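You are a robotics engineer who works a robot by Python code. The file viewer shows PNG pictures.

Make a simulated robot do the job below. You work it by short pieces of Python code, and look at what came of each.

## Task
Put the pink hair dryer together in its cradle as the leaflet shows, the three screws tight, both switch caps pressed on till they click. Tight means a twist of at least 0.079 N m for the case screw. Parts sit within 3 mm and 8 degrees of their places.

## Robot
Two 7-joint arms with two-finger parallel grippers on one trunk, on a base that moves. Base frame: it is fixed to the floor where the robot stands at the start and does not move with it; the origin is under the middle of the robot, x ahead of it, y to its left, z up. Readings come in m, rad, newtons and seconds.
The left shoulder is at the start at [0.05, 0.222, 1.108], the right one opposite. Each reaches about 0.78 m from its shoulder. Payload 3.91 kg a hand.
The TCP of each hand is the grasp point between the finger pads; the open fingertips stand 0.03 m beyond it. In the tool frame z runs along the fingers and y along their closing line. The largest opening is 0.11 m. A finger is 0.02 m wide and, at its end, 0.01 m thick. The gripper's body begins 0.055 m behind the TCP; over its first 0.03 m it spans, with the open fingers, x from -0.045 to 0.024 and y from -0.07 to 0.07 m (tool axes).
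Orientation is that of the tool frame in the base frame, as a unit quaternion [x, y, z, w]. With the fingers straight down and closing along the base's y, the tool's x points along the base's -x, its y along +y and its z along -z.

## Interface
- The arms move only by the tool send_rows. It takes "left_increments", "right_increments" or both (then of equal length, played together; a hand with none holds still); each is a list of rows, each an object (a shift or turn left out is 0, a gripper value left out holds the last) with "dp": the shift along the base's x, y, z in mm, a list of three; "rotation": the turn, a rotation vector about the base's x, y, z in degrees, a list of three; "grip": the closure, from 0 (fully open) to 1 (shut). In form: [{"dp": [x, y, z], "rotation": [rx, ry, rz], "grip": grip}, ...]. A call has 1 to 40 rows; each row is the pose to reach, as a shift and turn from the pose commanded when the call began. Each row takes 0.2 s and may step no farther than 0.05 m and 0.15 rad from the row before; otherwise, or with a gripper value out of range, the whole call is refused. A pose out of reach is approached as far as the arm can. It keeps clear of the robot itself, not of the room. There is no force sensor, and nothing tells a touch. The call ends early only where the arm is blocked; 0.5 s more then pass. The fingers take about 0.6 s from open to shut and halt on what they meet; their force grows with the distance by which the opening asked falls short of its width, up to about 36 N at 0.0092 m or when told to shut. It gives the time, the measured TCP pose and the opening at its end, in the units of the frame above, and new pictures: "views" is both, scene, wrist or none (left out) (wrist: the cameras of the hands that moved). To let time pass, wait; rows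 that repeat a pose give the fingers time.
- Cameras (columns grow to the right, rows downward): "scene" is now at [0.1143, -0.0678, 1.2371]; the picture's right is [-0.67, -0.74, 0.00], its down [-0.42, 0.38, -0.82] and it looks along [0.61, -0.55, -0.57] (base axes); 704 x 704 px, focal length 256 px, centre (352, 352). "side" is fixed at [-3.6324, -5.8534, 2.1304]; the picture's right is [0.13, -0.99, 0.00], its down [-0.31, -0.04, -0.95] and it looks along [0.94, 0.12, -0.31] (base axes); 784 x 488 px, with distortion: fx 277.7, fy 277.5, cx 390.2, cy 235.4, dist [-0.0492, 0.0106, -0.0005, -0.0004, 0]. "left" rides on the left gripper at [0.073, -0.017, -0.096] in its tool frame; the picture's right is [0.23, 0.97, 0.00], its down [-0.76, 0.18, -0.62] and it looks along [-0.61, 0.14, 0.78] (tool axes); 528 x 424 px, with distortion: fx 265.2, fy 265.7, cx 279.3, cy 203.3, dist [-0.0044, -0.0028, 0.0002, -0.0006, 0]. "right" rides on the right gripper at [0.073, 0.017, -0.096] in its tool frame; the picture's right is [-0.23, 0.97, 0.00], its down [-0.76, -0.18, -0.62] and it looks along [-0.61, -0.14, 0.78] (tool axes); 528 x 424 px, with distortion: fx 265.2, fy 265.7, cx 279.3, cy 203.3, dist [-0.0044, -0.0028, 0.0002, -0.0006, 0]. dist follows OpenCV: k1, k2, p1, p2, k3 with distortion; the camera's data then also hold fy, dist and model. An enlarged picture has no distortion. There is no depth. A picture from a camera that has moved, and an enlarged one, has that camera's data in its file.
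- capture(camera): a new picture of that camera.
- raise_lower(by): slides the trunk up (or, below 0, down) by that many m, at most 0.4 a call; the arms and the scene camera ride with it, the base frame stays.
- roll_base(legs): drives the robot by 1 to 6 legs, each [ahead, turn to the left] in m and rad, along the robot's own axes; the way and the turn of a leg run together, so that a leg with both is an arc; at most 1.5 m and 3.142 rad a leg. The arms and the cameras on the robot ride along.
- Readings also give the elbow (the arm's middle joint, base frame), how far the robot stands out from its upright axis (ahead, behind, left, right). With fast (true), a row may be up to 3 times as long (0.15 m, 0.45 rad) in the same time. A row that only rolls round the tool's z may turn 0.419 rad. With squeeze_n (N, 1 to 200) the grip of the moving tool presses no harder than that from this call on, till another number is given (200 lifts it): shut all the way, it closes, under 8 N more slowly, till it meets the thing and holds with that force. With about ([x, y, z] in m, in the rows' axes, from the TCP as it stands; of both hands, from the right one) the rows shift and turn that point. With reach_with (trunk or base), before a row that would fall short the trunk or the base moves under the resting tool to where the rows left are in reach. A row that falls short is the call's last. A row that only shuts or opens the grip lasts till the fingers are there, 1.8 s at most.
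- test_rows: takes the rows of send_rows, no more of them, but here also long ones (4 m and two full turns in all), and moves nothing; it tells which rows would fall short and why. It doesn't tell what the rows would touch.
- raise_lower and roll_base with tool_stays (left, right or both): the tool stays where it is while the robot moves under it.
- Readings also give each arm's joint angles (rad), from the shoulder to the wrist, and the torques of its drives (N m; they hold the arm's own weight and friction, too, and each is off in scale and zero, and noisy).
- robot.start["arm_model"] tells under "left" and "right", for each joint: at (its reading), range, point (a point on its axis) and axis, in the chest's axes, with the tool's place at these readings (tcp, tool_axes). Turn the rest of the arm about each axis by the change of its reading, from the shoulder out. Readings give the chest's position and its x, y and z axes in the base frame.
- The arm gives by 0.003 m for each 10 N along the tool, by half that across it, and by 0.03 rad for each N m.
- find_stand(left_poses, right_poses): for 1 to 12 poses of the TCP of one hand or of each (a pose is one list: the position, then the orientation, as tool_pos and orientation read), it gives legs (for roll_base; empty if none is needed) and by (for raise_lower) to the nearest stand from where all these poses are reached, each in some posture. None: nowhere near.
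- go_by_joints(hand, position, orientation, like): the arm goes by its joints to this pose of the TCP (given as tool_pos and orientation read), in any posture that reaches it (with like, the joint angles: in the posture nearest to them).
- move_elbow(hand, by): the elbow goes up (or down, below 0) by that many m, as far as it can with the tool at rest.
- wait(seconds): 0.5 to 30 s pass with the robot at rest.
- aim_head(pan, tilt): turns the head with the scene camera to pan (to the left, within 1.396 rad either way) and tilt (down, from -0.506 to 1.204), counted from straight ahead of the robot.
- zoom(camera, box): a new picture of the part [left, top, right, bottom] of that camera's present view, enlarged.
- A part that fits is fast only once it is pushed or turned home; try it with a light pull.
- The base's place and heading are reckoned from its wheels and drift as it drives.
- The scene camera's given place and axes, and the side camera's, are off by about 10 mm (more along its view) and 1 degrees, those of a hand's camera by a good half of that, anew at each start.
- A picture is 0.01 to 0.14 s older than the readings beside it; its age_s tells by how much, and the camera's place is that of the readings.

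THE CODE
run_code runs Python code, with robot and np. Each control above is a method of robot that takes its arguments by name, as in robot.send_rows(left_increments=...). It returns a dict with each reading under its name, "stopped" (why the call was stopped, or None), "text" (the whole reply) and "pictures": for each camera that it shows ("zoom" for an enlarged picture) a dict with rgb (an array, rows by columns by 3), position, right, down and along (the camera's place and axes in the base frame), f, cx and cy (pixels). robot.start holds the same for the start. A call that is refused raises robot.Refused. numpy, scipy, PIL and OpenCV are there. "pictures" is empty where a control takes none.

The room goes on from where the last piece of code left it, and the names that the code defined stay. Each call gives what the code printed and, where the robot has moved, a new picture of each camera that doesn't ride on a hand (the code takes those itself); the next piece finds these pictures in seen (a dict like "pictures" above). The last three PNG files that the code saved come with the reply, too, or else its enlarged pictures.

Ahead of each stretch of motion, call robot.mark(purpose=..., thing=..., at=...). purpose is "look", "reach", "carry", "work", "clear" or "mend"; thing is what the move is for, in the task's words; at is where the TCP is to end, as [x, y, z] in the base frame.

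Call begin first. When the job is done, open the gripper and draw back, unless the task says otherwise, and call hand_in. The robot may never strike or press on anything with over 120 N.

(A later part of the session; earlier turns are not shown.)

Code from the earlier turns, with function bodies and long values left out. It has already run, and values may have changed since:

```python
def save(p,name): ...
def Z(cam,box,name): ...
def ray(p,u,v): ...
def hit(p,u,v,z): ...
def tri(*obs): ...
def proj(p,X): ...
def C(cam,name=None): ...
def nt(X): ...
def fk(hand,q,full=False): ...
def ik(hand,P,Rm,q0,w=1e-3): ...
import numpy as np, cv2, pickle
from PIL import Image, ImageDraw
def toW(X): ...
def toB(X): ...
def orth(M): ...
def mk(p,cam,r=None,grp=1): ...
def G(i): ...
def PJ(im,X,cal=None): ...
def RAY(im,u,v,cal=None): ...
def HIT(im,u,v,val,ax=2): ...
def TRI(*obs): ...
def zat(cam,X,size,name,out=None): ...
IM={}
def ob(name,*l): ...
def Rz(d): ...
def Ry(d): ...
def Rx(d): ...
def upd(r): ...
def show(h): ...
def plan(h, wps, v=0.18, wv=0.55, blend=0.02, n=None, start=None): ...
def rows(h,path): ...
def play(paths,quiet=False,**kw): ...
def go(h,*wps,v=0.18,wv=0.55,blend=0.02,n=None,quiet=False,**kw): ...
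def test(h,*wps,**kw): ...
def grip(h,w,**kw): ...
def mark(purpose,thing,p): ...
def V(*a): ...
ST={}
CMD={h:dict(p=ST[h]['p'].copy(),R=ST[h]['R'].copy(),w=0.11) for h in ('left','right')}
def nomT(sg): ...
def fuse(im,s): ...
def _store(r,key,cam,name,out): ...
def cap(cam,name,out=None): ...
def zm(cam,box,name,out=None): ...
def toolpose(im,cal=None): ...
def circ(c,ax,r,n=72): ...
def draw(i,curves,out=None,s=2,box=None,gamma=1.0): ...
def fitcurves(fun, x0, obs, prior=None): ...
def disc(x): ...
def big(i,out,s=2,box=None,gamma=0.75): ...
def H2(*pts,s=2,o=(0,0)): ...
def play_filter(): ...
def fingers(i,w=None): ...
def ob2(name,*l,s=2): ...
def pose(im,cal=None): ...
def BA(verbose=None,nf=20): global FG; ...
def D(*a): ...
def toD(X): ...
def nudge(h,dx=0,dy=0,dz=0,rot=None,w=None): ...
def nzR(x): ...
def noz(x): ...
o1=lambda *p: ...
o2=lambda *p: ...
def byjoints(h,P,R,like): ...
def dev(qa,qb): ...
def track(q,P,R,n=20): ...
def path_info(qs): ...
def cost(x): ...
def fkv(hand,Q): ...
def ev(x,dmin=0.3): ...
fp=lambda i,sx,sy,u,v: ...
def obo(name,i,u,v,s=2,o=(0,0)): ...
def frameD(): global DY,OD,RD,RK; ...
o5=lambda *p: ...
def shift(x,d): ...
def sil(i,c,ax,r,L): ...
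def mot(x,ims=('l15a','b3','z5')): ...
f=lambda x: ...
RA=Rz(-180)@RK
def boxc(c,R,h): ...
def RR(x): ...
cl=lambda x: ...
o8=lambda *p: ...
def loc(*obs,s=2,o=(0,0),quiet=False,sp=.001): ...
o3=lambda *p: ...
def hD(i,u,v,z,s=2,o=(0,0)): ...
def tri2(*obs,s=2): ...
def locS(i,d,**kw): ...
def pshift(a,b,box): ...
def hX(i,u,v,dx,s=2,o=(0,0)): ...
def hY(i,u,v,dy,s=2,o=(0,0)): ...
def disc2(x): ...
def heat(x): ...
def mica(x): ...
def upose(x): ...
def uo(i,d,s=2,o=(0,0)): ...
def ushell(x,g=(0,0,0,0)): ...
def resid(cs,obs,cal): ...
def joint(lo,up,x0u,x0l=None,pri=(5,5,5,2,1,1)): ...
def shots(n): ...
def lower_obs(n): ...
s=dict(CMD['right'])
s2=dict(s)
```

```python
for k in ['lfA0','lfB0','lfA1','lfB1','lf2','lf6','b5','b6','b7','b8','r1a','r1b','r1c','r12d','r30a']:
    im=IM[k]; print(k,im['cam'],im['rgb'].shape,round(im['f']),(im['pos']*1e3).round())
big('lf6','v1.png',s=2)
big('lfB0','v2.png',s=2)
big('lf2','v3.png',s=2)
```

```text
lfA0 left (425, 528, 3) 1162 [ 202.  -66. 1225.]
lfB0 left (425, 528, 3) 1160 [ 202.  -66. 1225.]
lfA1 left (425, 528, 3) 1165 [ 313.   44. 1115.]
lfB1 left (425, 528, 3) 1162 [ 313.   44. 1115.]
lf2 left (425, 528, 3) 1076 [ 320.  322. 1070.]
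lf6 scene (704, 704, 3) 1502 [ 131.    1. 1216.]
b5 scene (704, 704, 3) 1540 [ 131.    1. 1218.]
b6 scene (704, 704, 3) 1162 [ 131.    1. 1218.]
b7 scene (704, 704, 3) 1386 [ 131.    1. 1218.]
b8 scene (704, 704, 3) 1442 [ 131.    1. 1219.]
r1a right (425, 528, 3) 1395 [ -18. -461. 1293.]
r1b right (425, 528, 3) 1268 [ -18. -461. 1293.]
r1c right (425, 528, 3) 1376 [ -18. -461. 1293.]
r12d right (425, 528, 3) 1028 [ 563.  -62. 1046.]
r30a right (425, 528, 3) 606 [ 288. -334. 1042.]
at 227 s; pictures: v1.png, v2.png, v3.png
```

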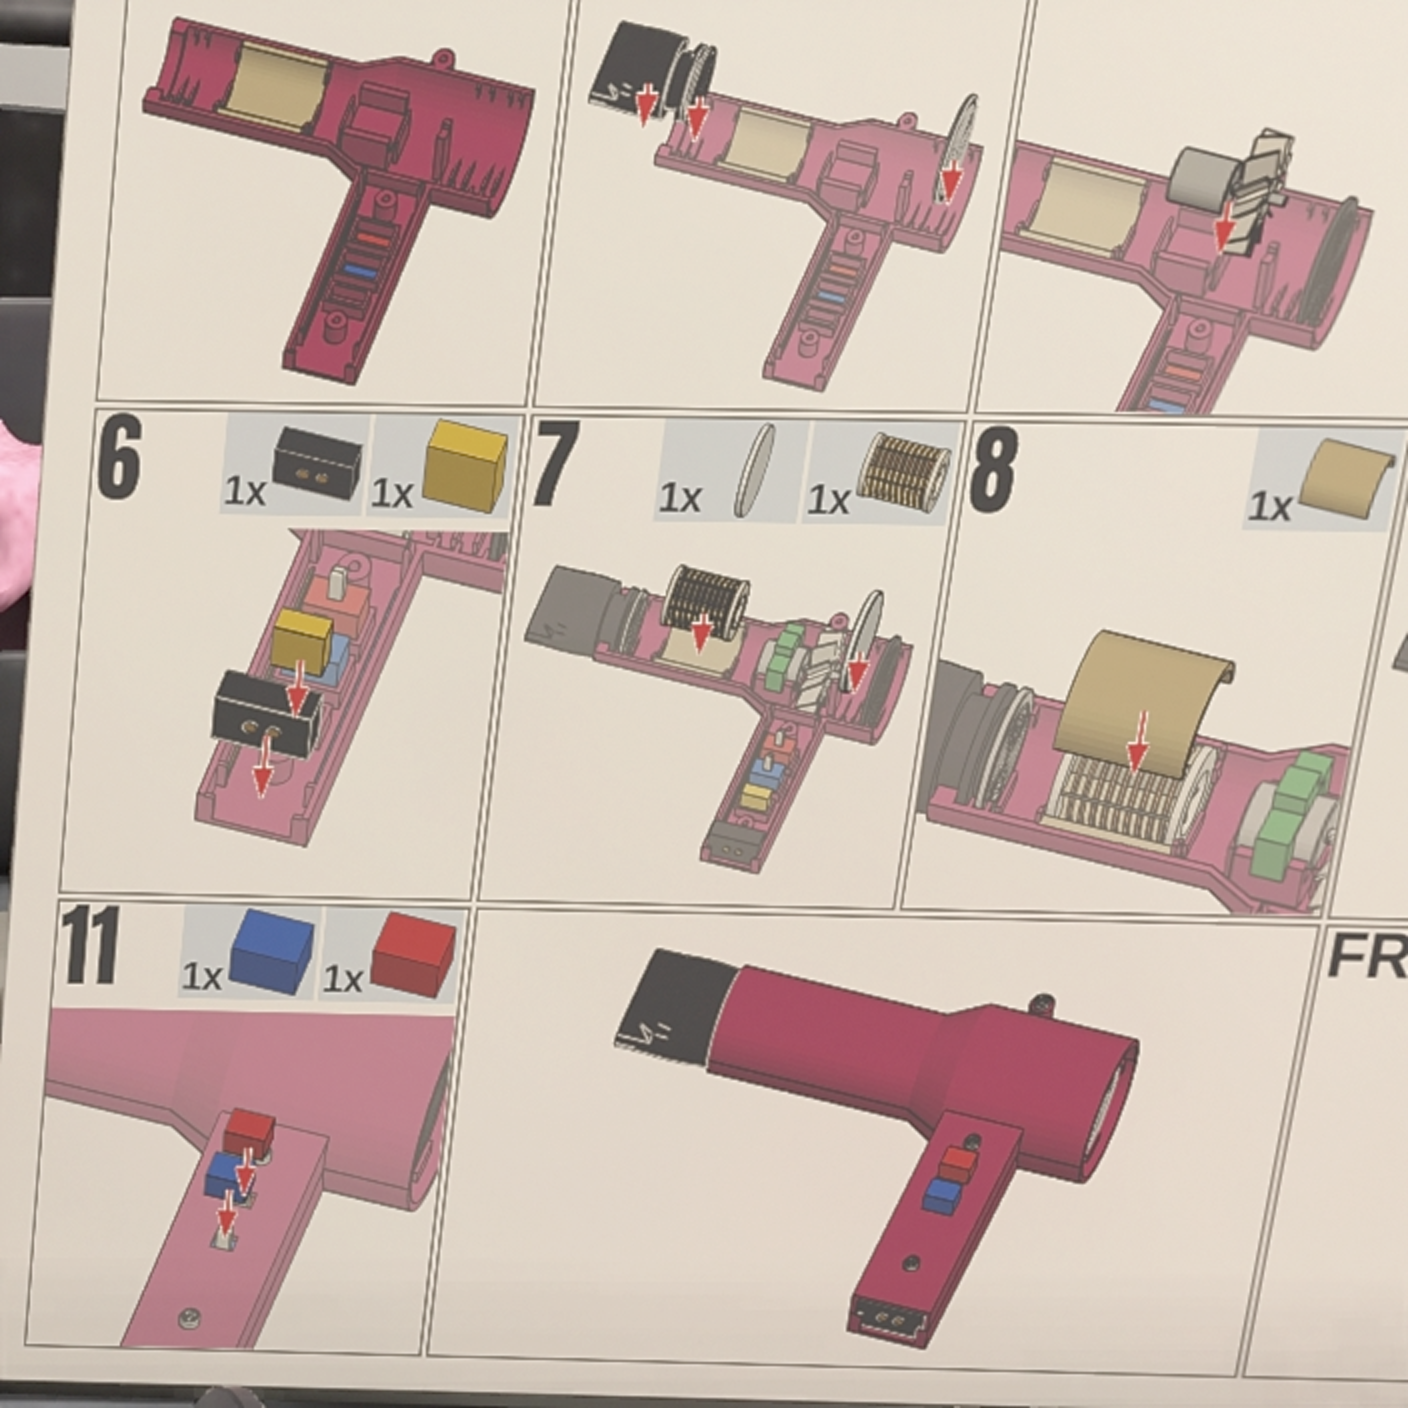

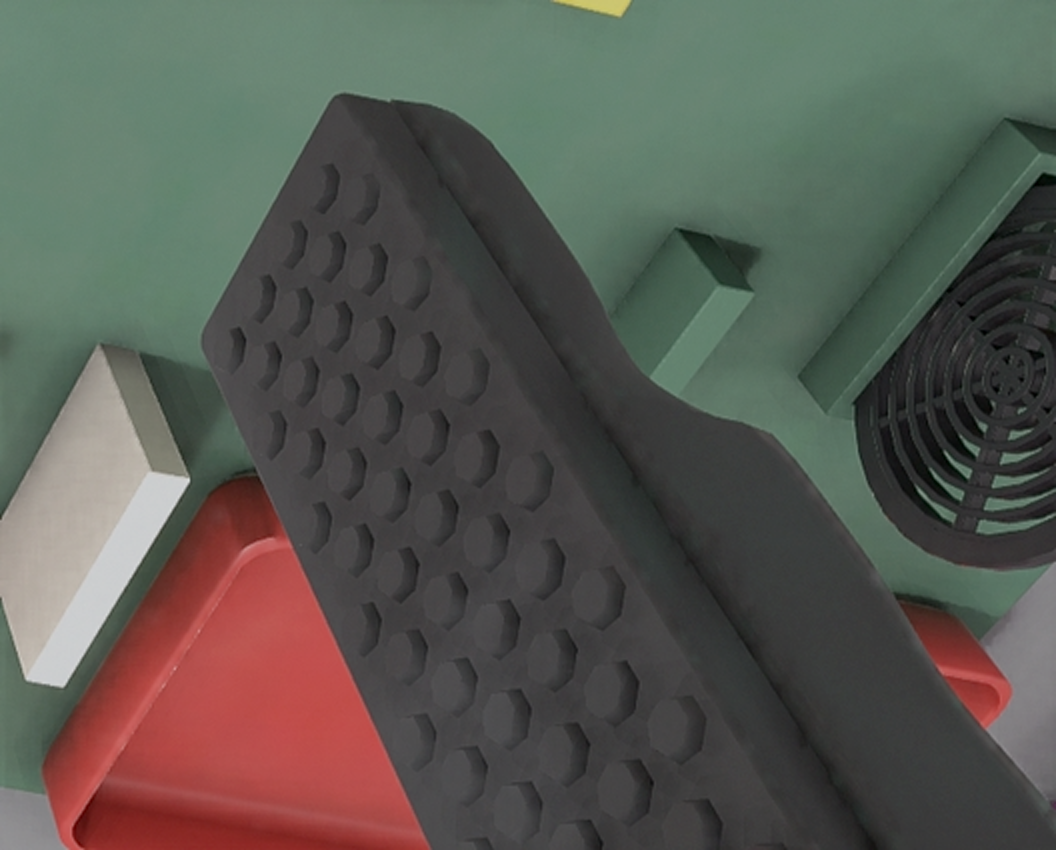

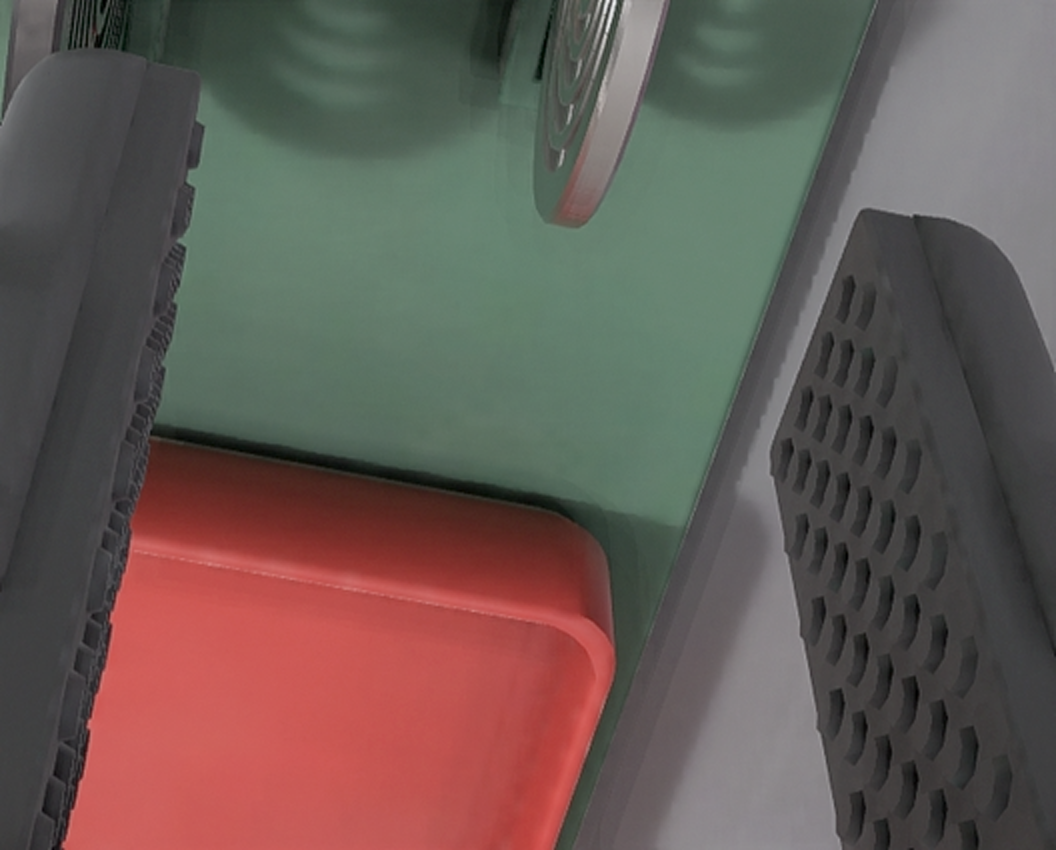

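```python
for k in ['z1','z2','z3','z5','z6','a1','a2','a3','a4','a5','l55a','l55b','L55']:
    im=IM[k]; print(k,im['cam'],im['rgb'].shape,round(im['f']),(im['pos']*1e3).round(),im['R'][:,2].round(2))
ims=[cv2.resize(IM[k]['rgb'],(470,470)) for k in ['z1','z2','z3','z5','z6','a1','a2','a3','a4']]
Image.fromarray(np.vstack([np.hstack(ims[i:i+3]) for i in (0,3,6)])).save('v1.png')
big('l55b','v2.png',s=2)
big('L55','v3.png',s=2)
```

```text
z1 scene (704, 704, 3) 1502 [-156.  236. 1237.] [ 0.77 -0.28 -0.57]
z2 scene (704, 704, 3) 1001 [-156.  236. 1237.] [ 0.77 -0.28 -0.57]
z3 scene (704, 704, 3) 1001 [-156.  236. 1237.] [ 0.77 -0.28 -0.57]
z5 scene (704, 704, 3) 1502 [-156.  236. 1237.] [ 0.77 -0.28 -0.57]
z6 scene (704, 704, 3) 1502 [-156.  236. 1237.] [ 0.77 -0.28 -0.57]
a1 scene (704, 704, 3) 1540 [ 131.    1. 1218.] [ 0.7   0.   -0.72]
a2 scene (704, 704, 3) 1540 [ 131.    1. 1218.] [ 0.7   0.   -0.72]
a3 scene (704, 704, 3) 1540 [ 131.    1. 1218.] [ 0.7   0.   -0.72]
a4 scene (704, 704, 3) 1540 [ 132.    1. 1220.] [ 0.7   0.   -0.72]
a5 scene (704, 704, 3) 1540 [ 132.    1. 1220.] [ 0.7   0.   -0.72]
l55a left (425, 528, 3) 916 [ 588.  -11. 1095.] [-0.13  0.61 -0.78]
l55b left (425, 528, 3) 902 [ 588.  -11. 1095.] [-0.13  0.61 -0.78]
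L55 left (424, 528, 3) 265 [ 588.  -11. 1095.] [-0.13  0.61 -0.78]
at 227 s; pictures: v1.png, v2.png, v3.png
```

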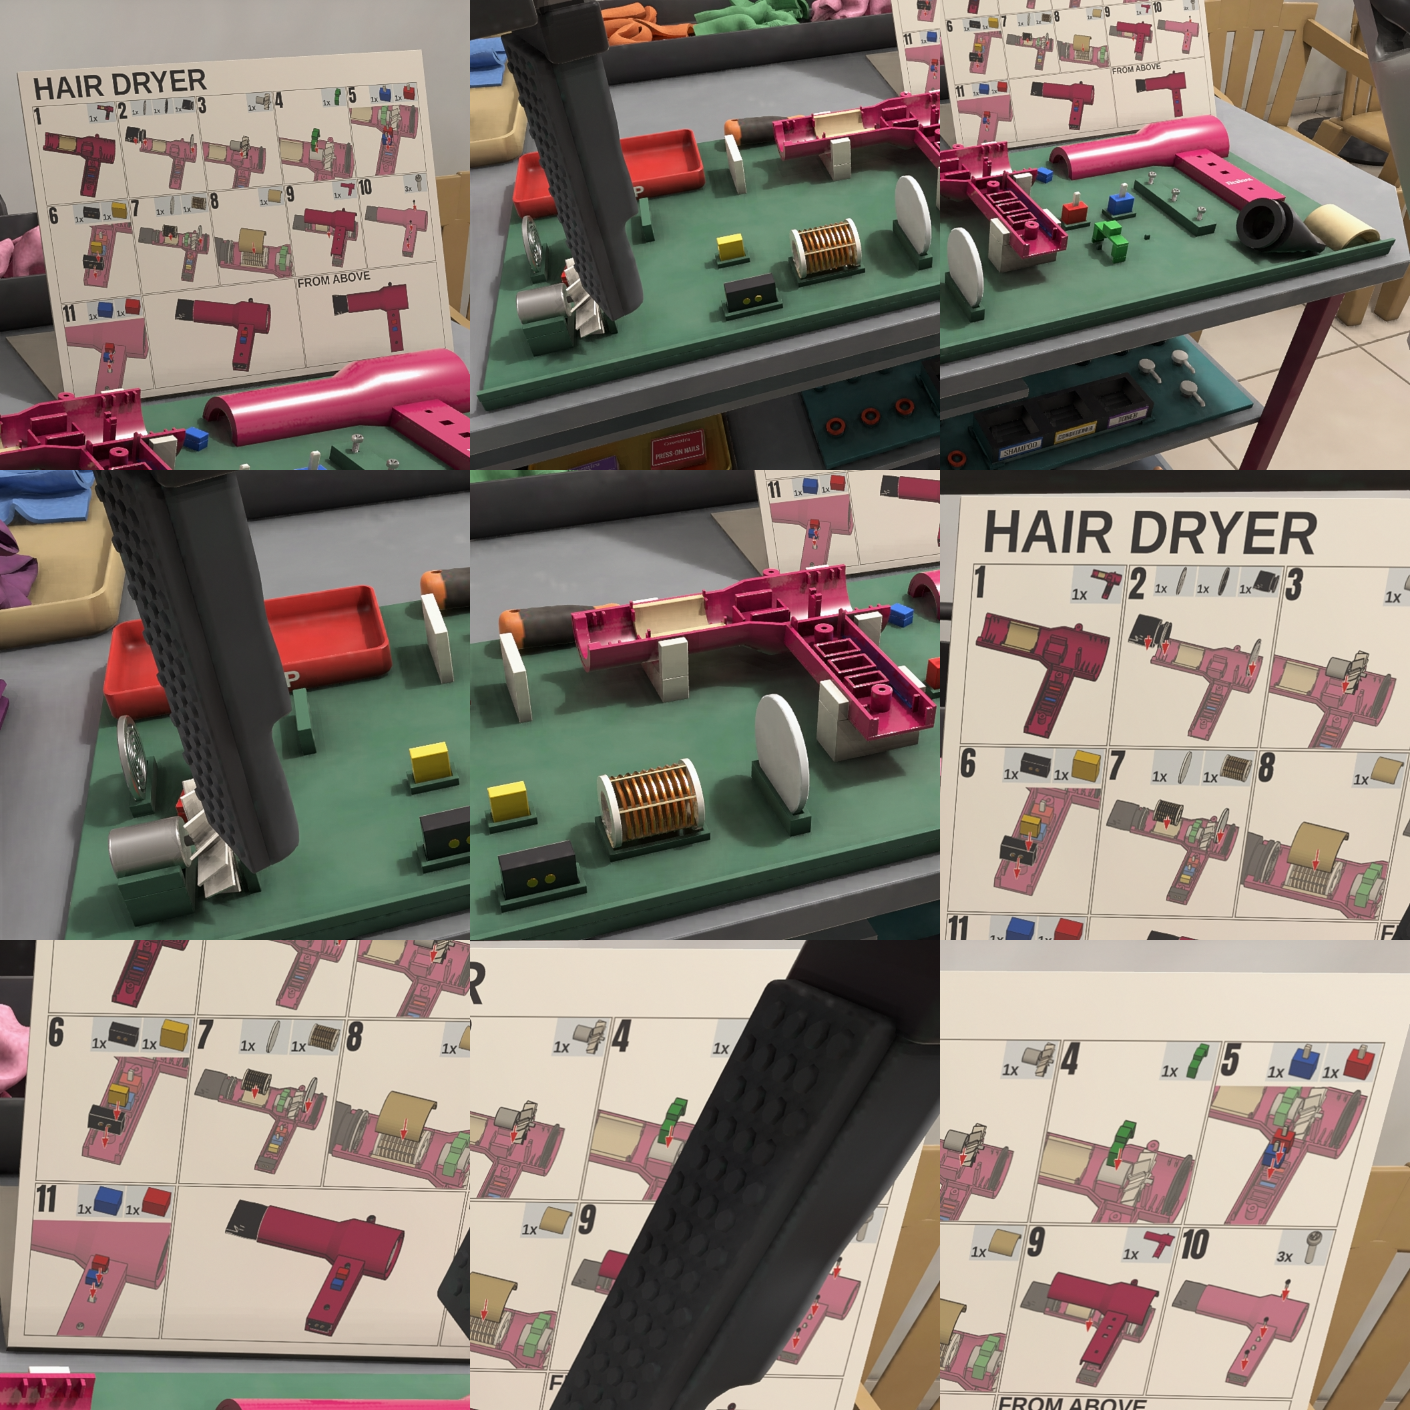

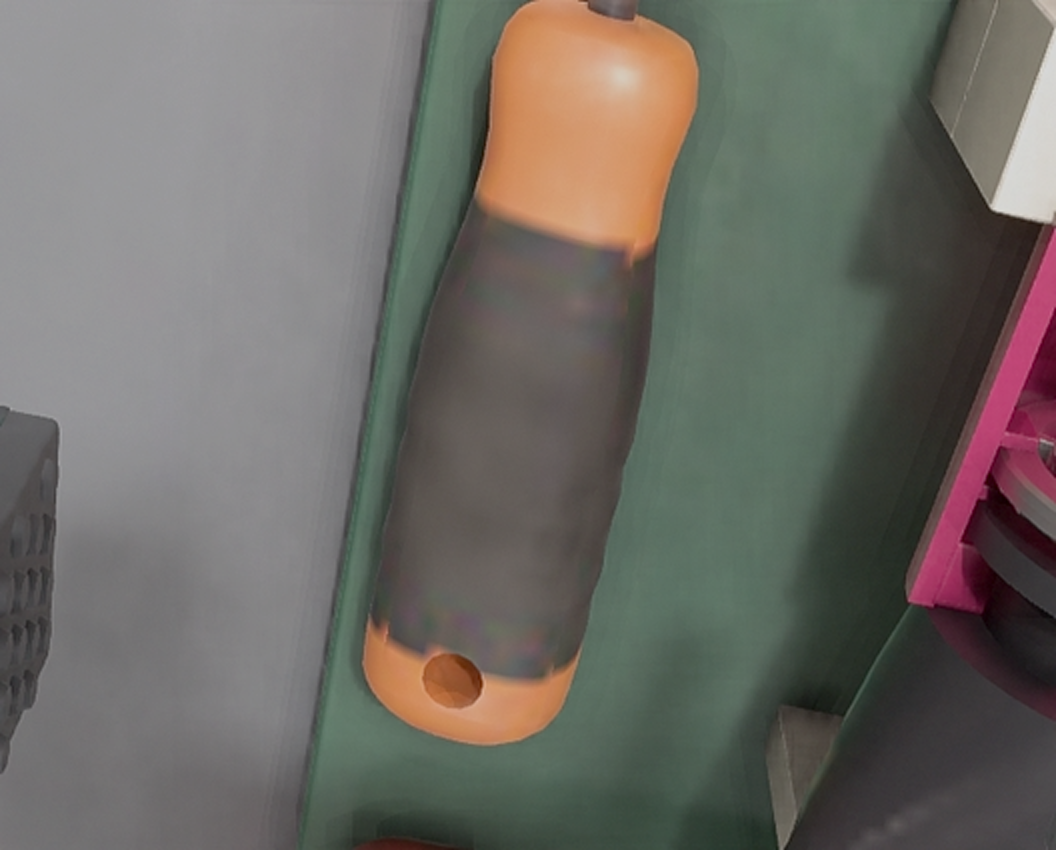

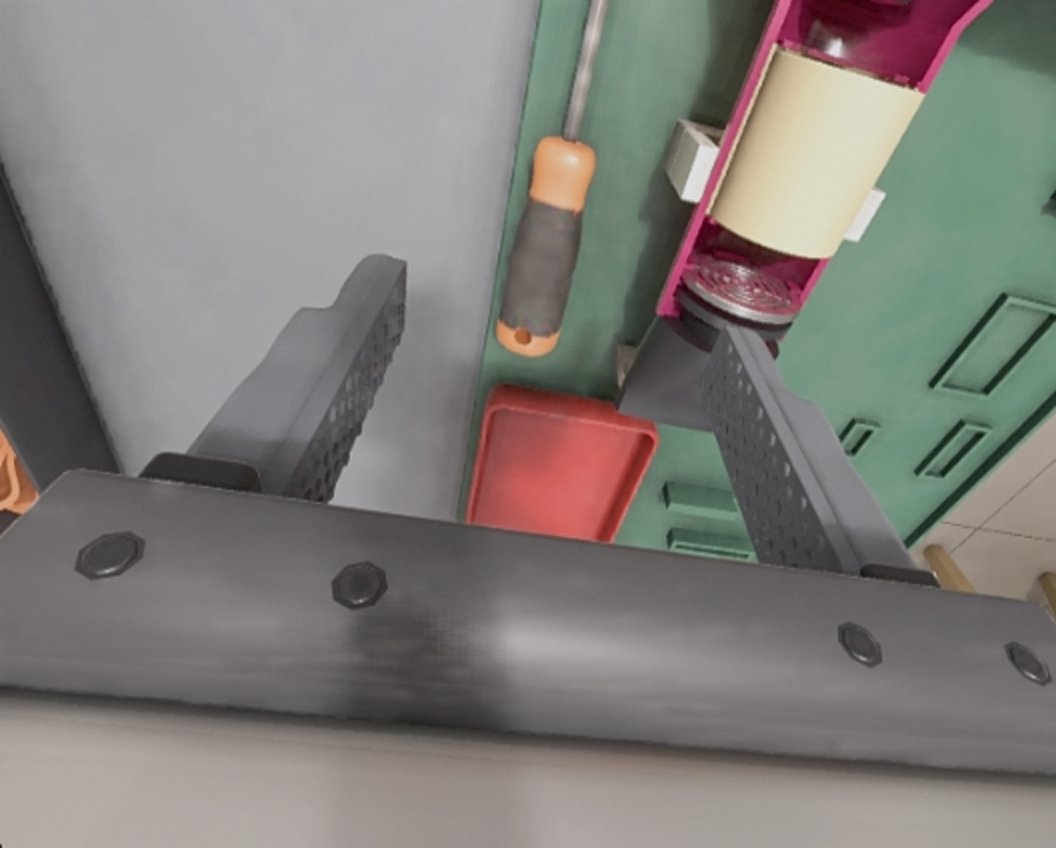

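```python
print(RA.round(4))
mark('reach','first screw',V(428.2,-279.8,881))
r=go('right',(V(428.5,-69,962),RA,0.06),(V(428.2,-200,962),RA,0.04),(V(428.2,-279.8,935),RA,0.03),(V(428.2,-279.8,897),RA,0.03),v=0.16)
zat('right',V(428.2,-279.8,855),90,'r101a'); big('r101a','v1.png',s=2)
zat('scene',V(428.2,-279.8,860),117,'s101a'); big('s101a','v2.png',s=2)
zm('scene',[340,312,465,437],'s101b'); big('s101b','v3.png',s=2)
```

```text
[[ 0.9998 -0.0203  0.    ]
 [-0.0203 -0.9998  0.    ]
 [ 0.      0.     -1.    ]]
right t 230.2 p [ 428.1 -280.4  896.6] err [-0.1 -0.6 -0.4] rerr [ 0.09  0.13 -0.05] w 30.6 q [ 1.75  1.04 -1.88  1.86 -1.52  1.4   0.82] chest [   0.2    1.3 1111.7]
at 230 s; pictures: scene, side, v1.png, v2.png, v3.png
```

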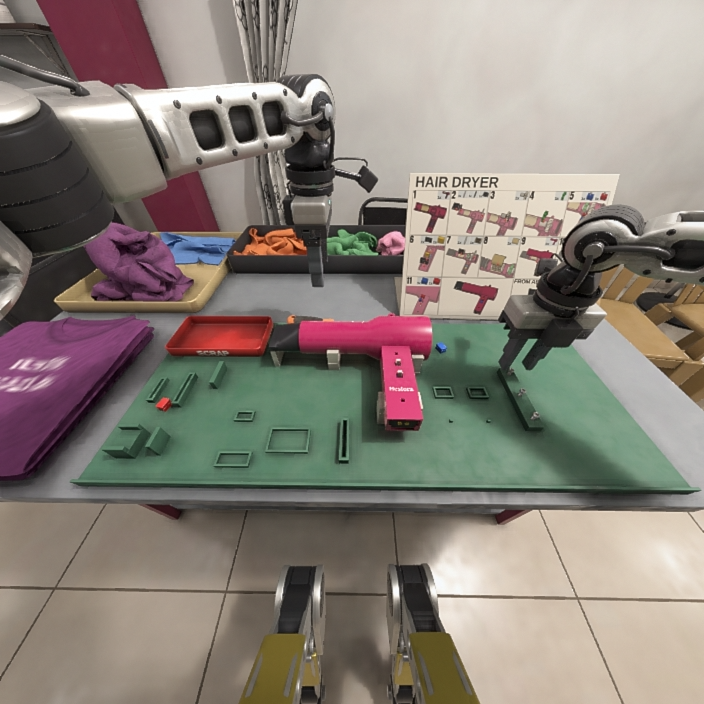

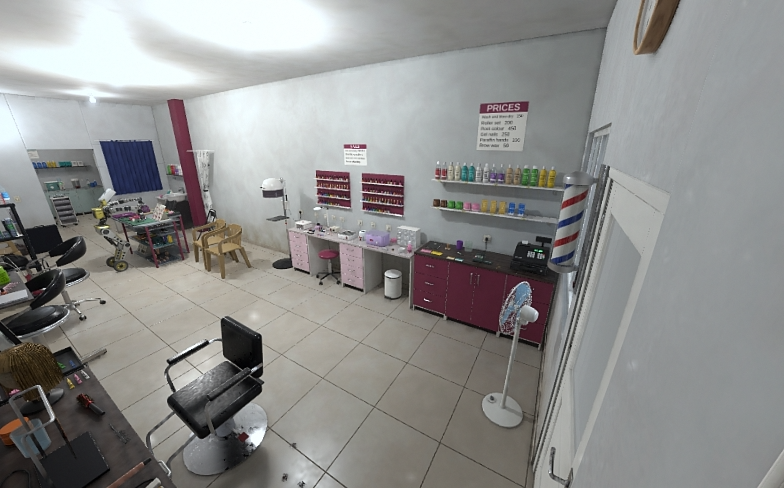

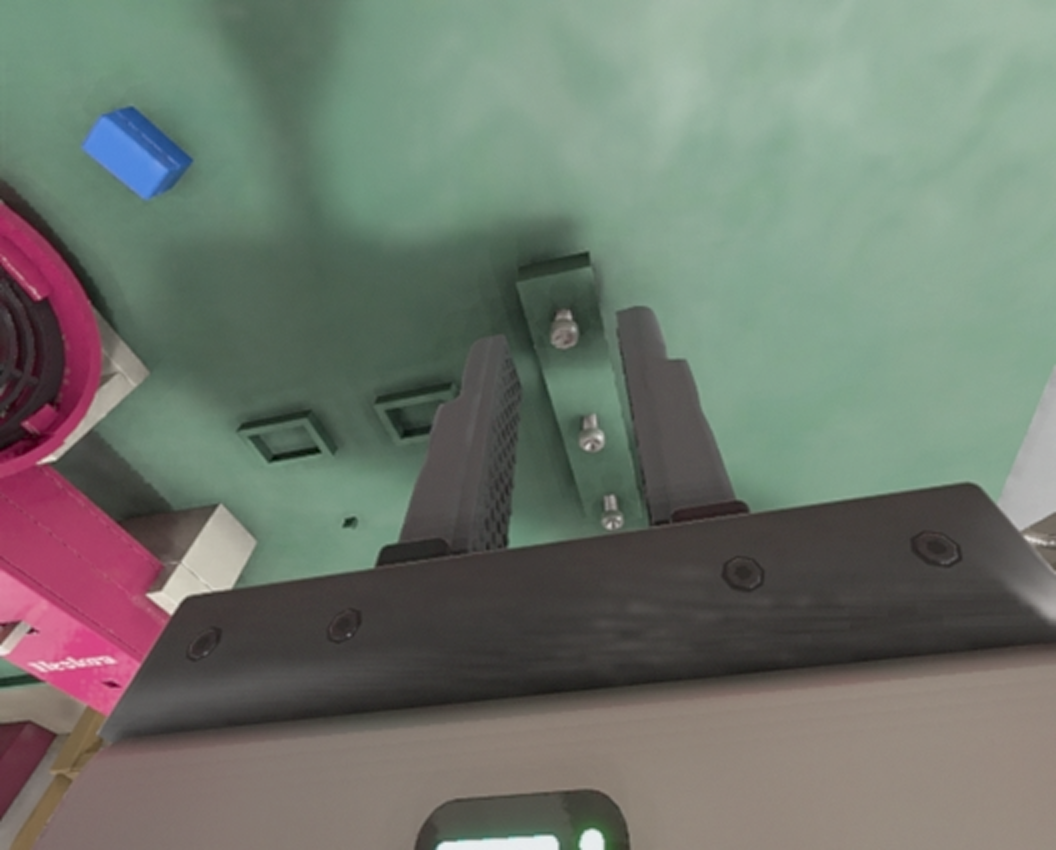

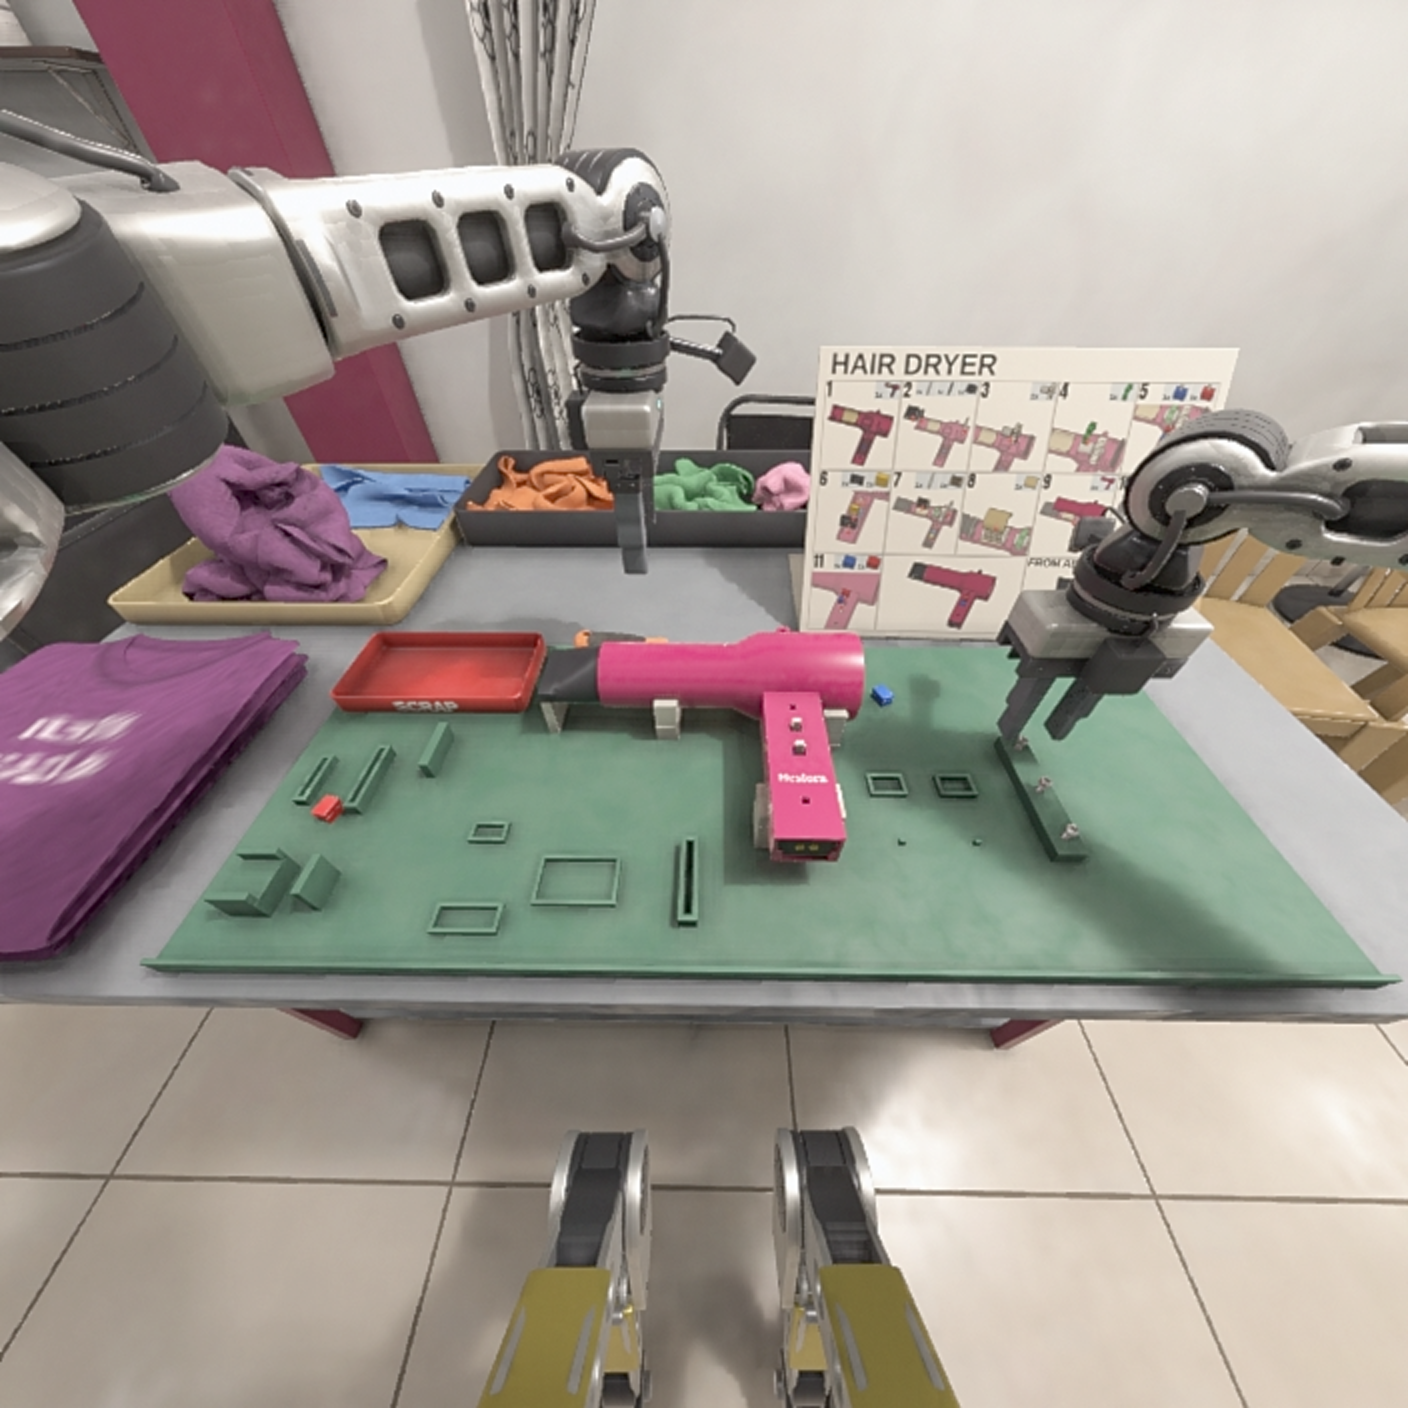

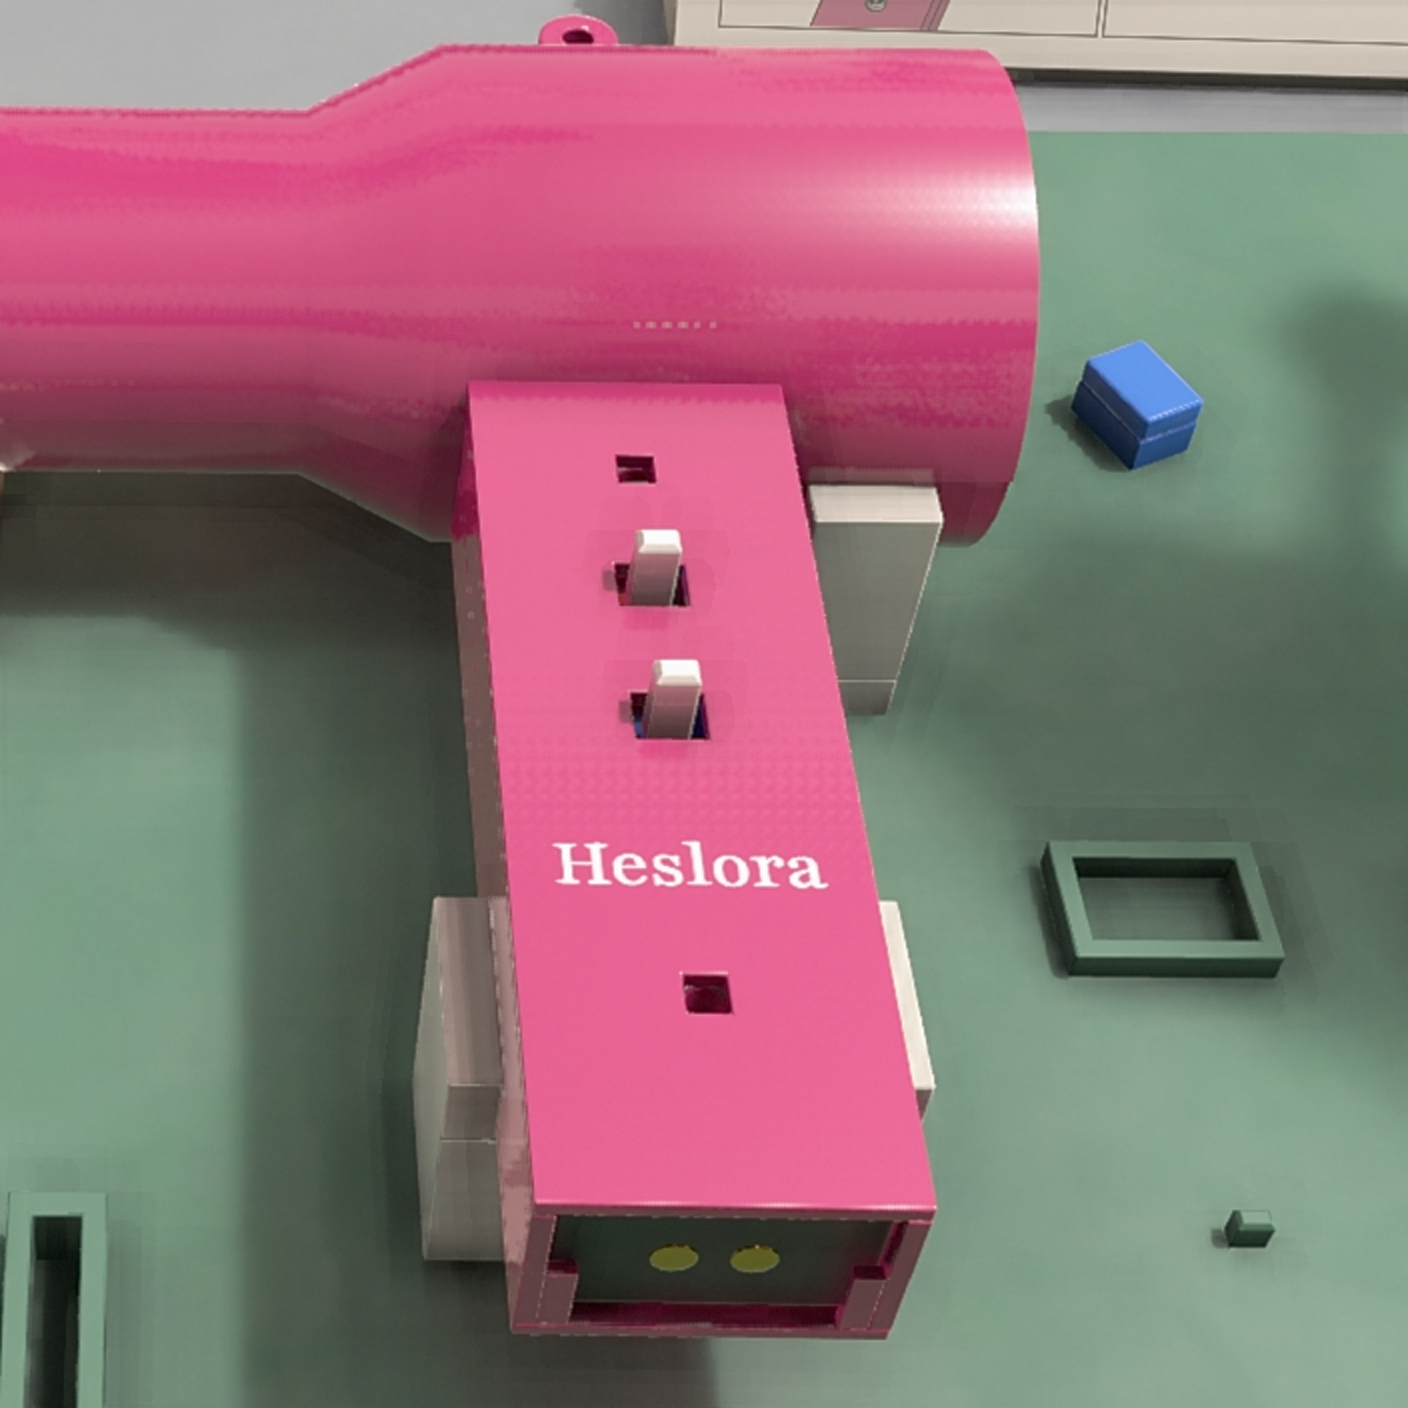

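```python
zat('right',V(428.2,-279.8,855),0.06,'r101a'); draw('r101a',fingers('r101a')+[V(428.2,-279.8,856.5)],'v1.png',s=2,gamma=.75)
zat('scene',V(428.2,-279.8,860),0.1,'s101a'); draw('s101a',fingers('r101a')+[V(428.2,-279.8,856.5)],'v2.png',s=2,gamma=.75)
zat('right',V(495,-170,838),0.06,'r101b'); big('r101b','v3.png',s=2)
print(IM['r101a']['f'],IM['s101a']['f'])
zat('right',V(360,-279,850),0.08,'r101c')
```

```text
1371.7 1540.1
at 230 s; pictures: v1.png, v2.png, v3.png
```

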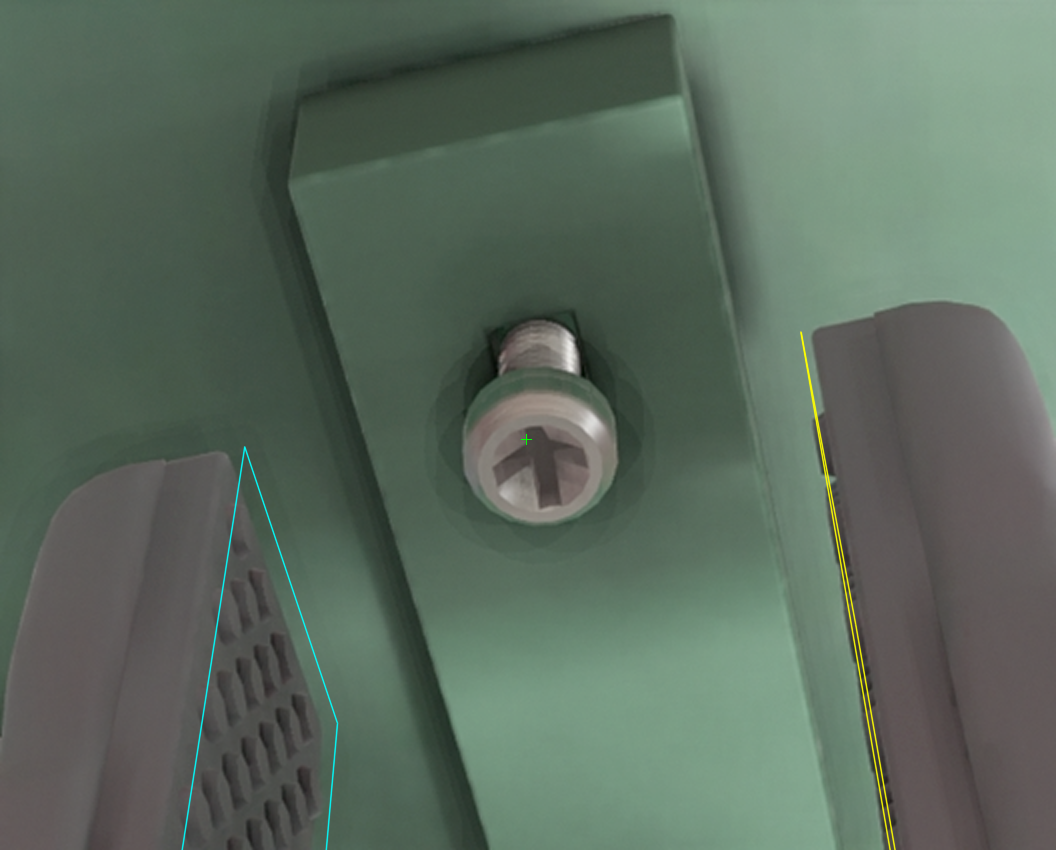

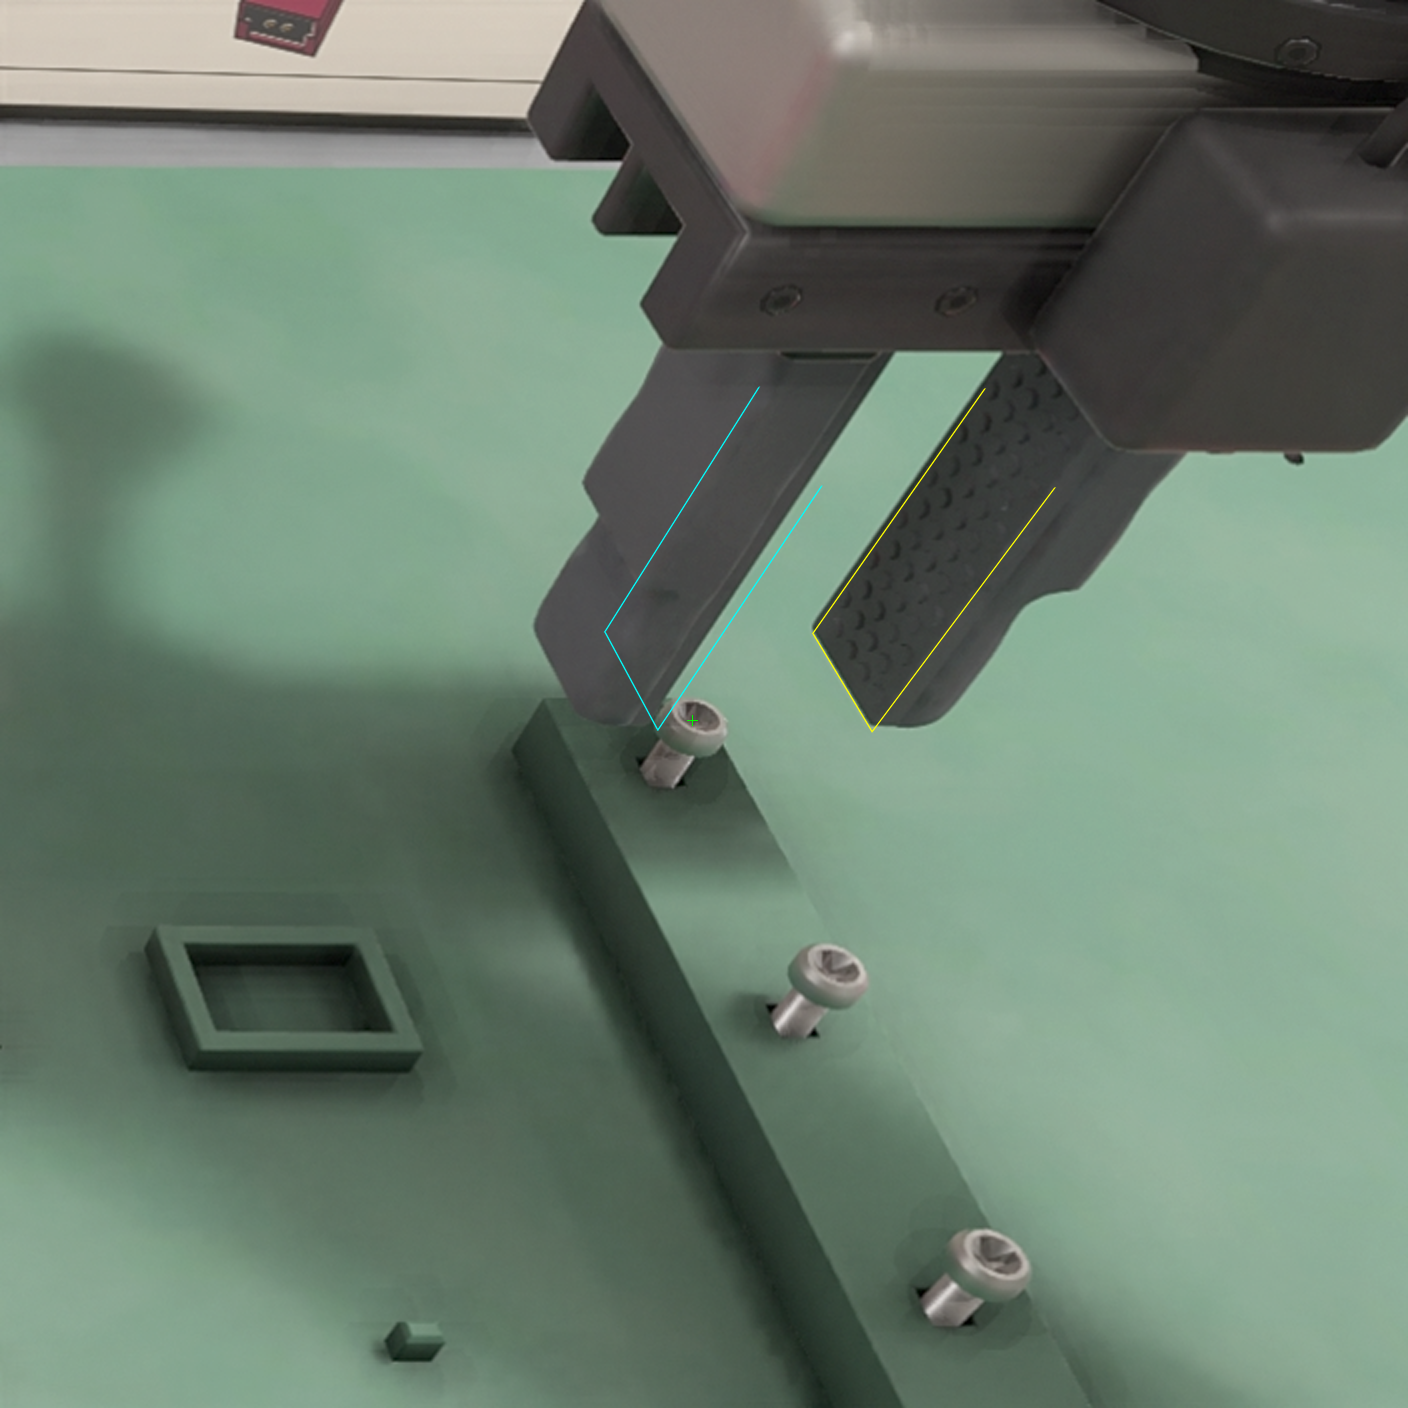

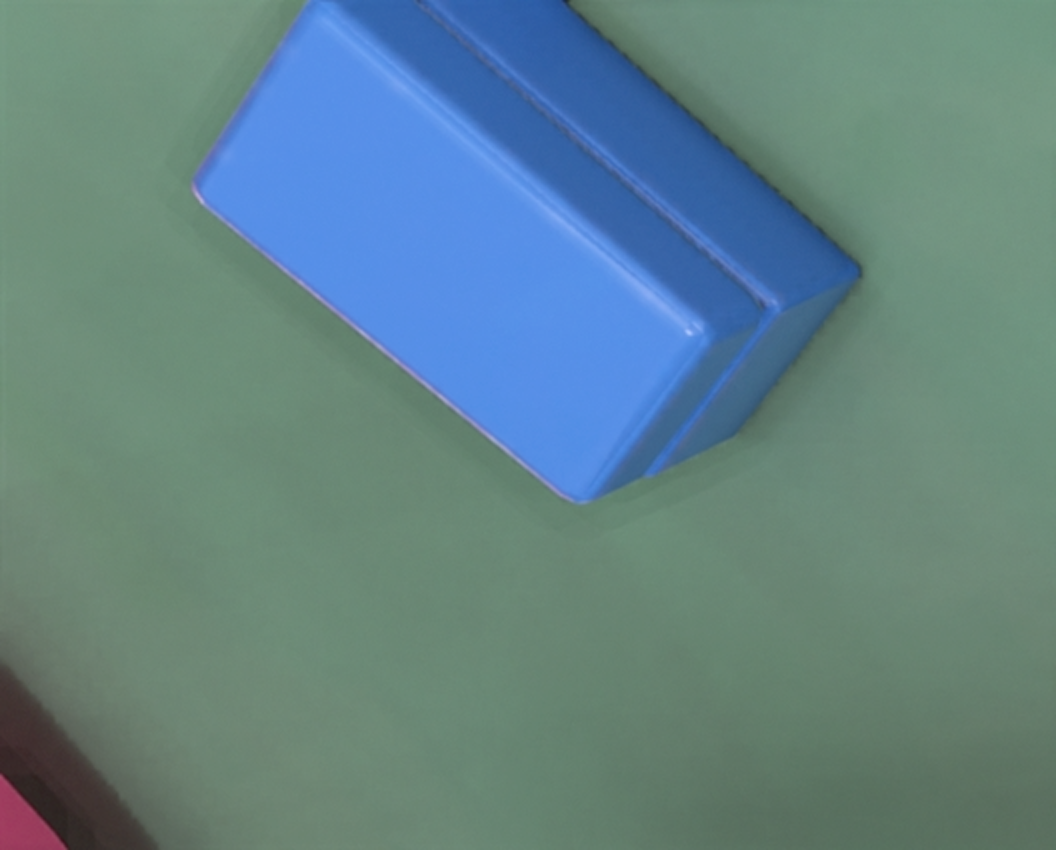

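```python
X=tri2(('r101a',541,466),('s101a',698,716)); print(X)
p,R=toolpose('r101a'); print(p*1e3)
X=np.array(X[0] if isinstance(X,tuple) else X); print('screw in tool',(R.T@(X-p)*1e3).round(2))
for nm,(u,v) in dict(s1=(698,716),s2=(833,965),s3=(995,1253)).items():
    uu,vv=H2((u,v))[0]; print(nm,(HIT('s101a',uu,vv,X[2])*1e3).round(1))
Xh=tri2(('r101a',537,350),('s101a',662,773)); print(Xh)
big('r101c','v1.png',s=2)
big('r101a','v2.png',s=6,box=[200,140,340,280])
big('s101a','v3.png',s=8,box=[430,590,540,690])
```

```text
(array([ 0.4275, -0.2801,  0.8582]), [0.46, 0.46])
[ 427.3898 -281.3659  896.5187]
screw in tool [ 0.15 -1.24 38.36]
s1 [ 427.7 -279.6  858.2]
s2 [ 382.8 -278.3  858.2]
s3 [ 337.9 -277.8  858.2]
(array([ 0.4277, -0.2803,  0.8448]), [0.13, 0.13])
at 230 s; pictures: v1.png, v2.png, v3.png
```

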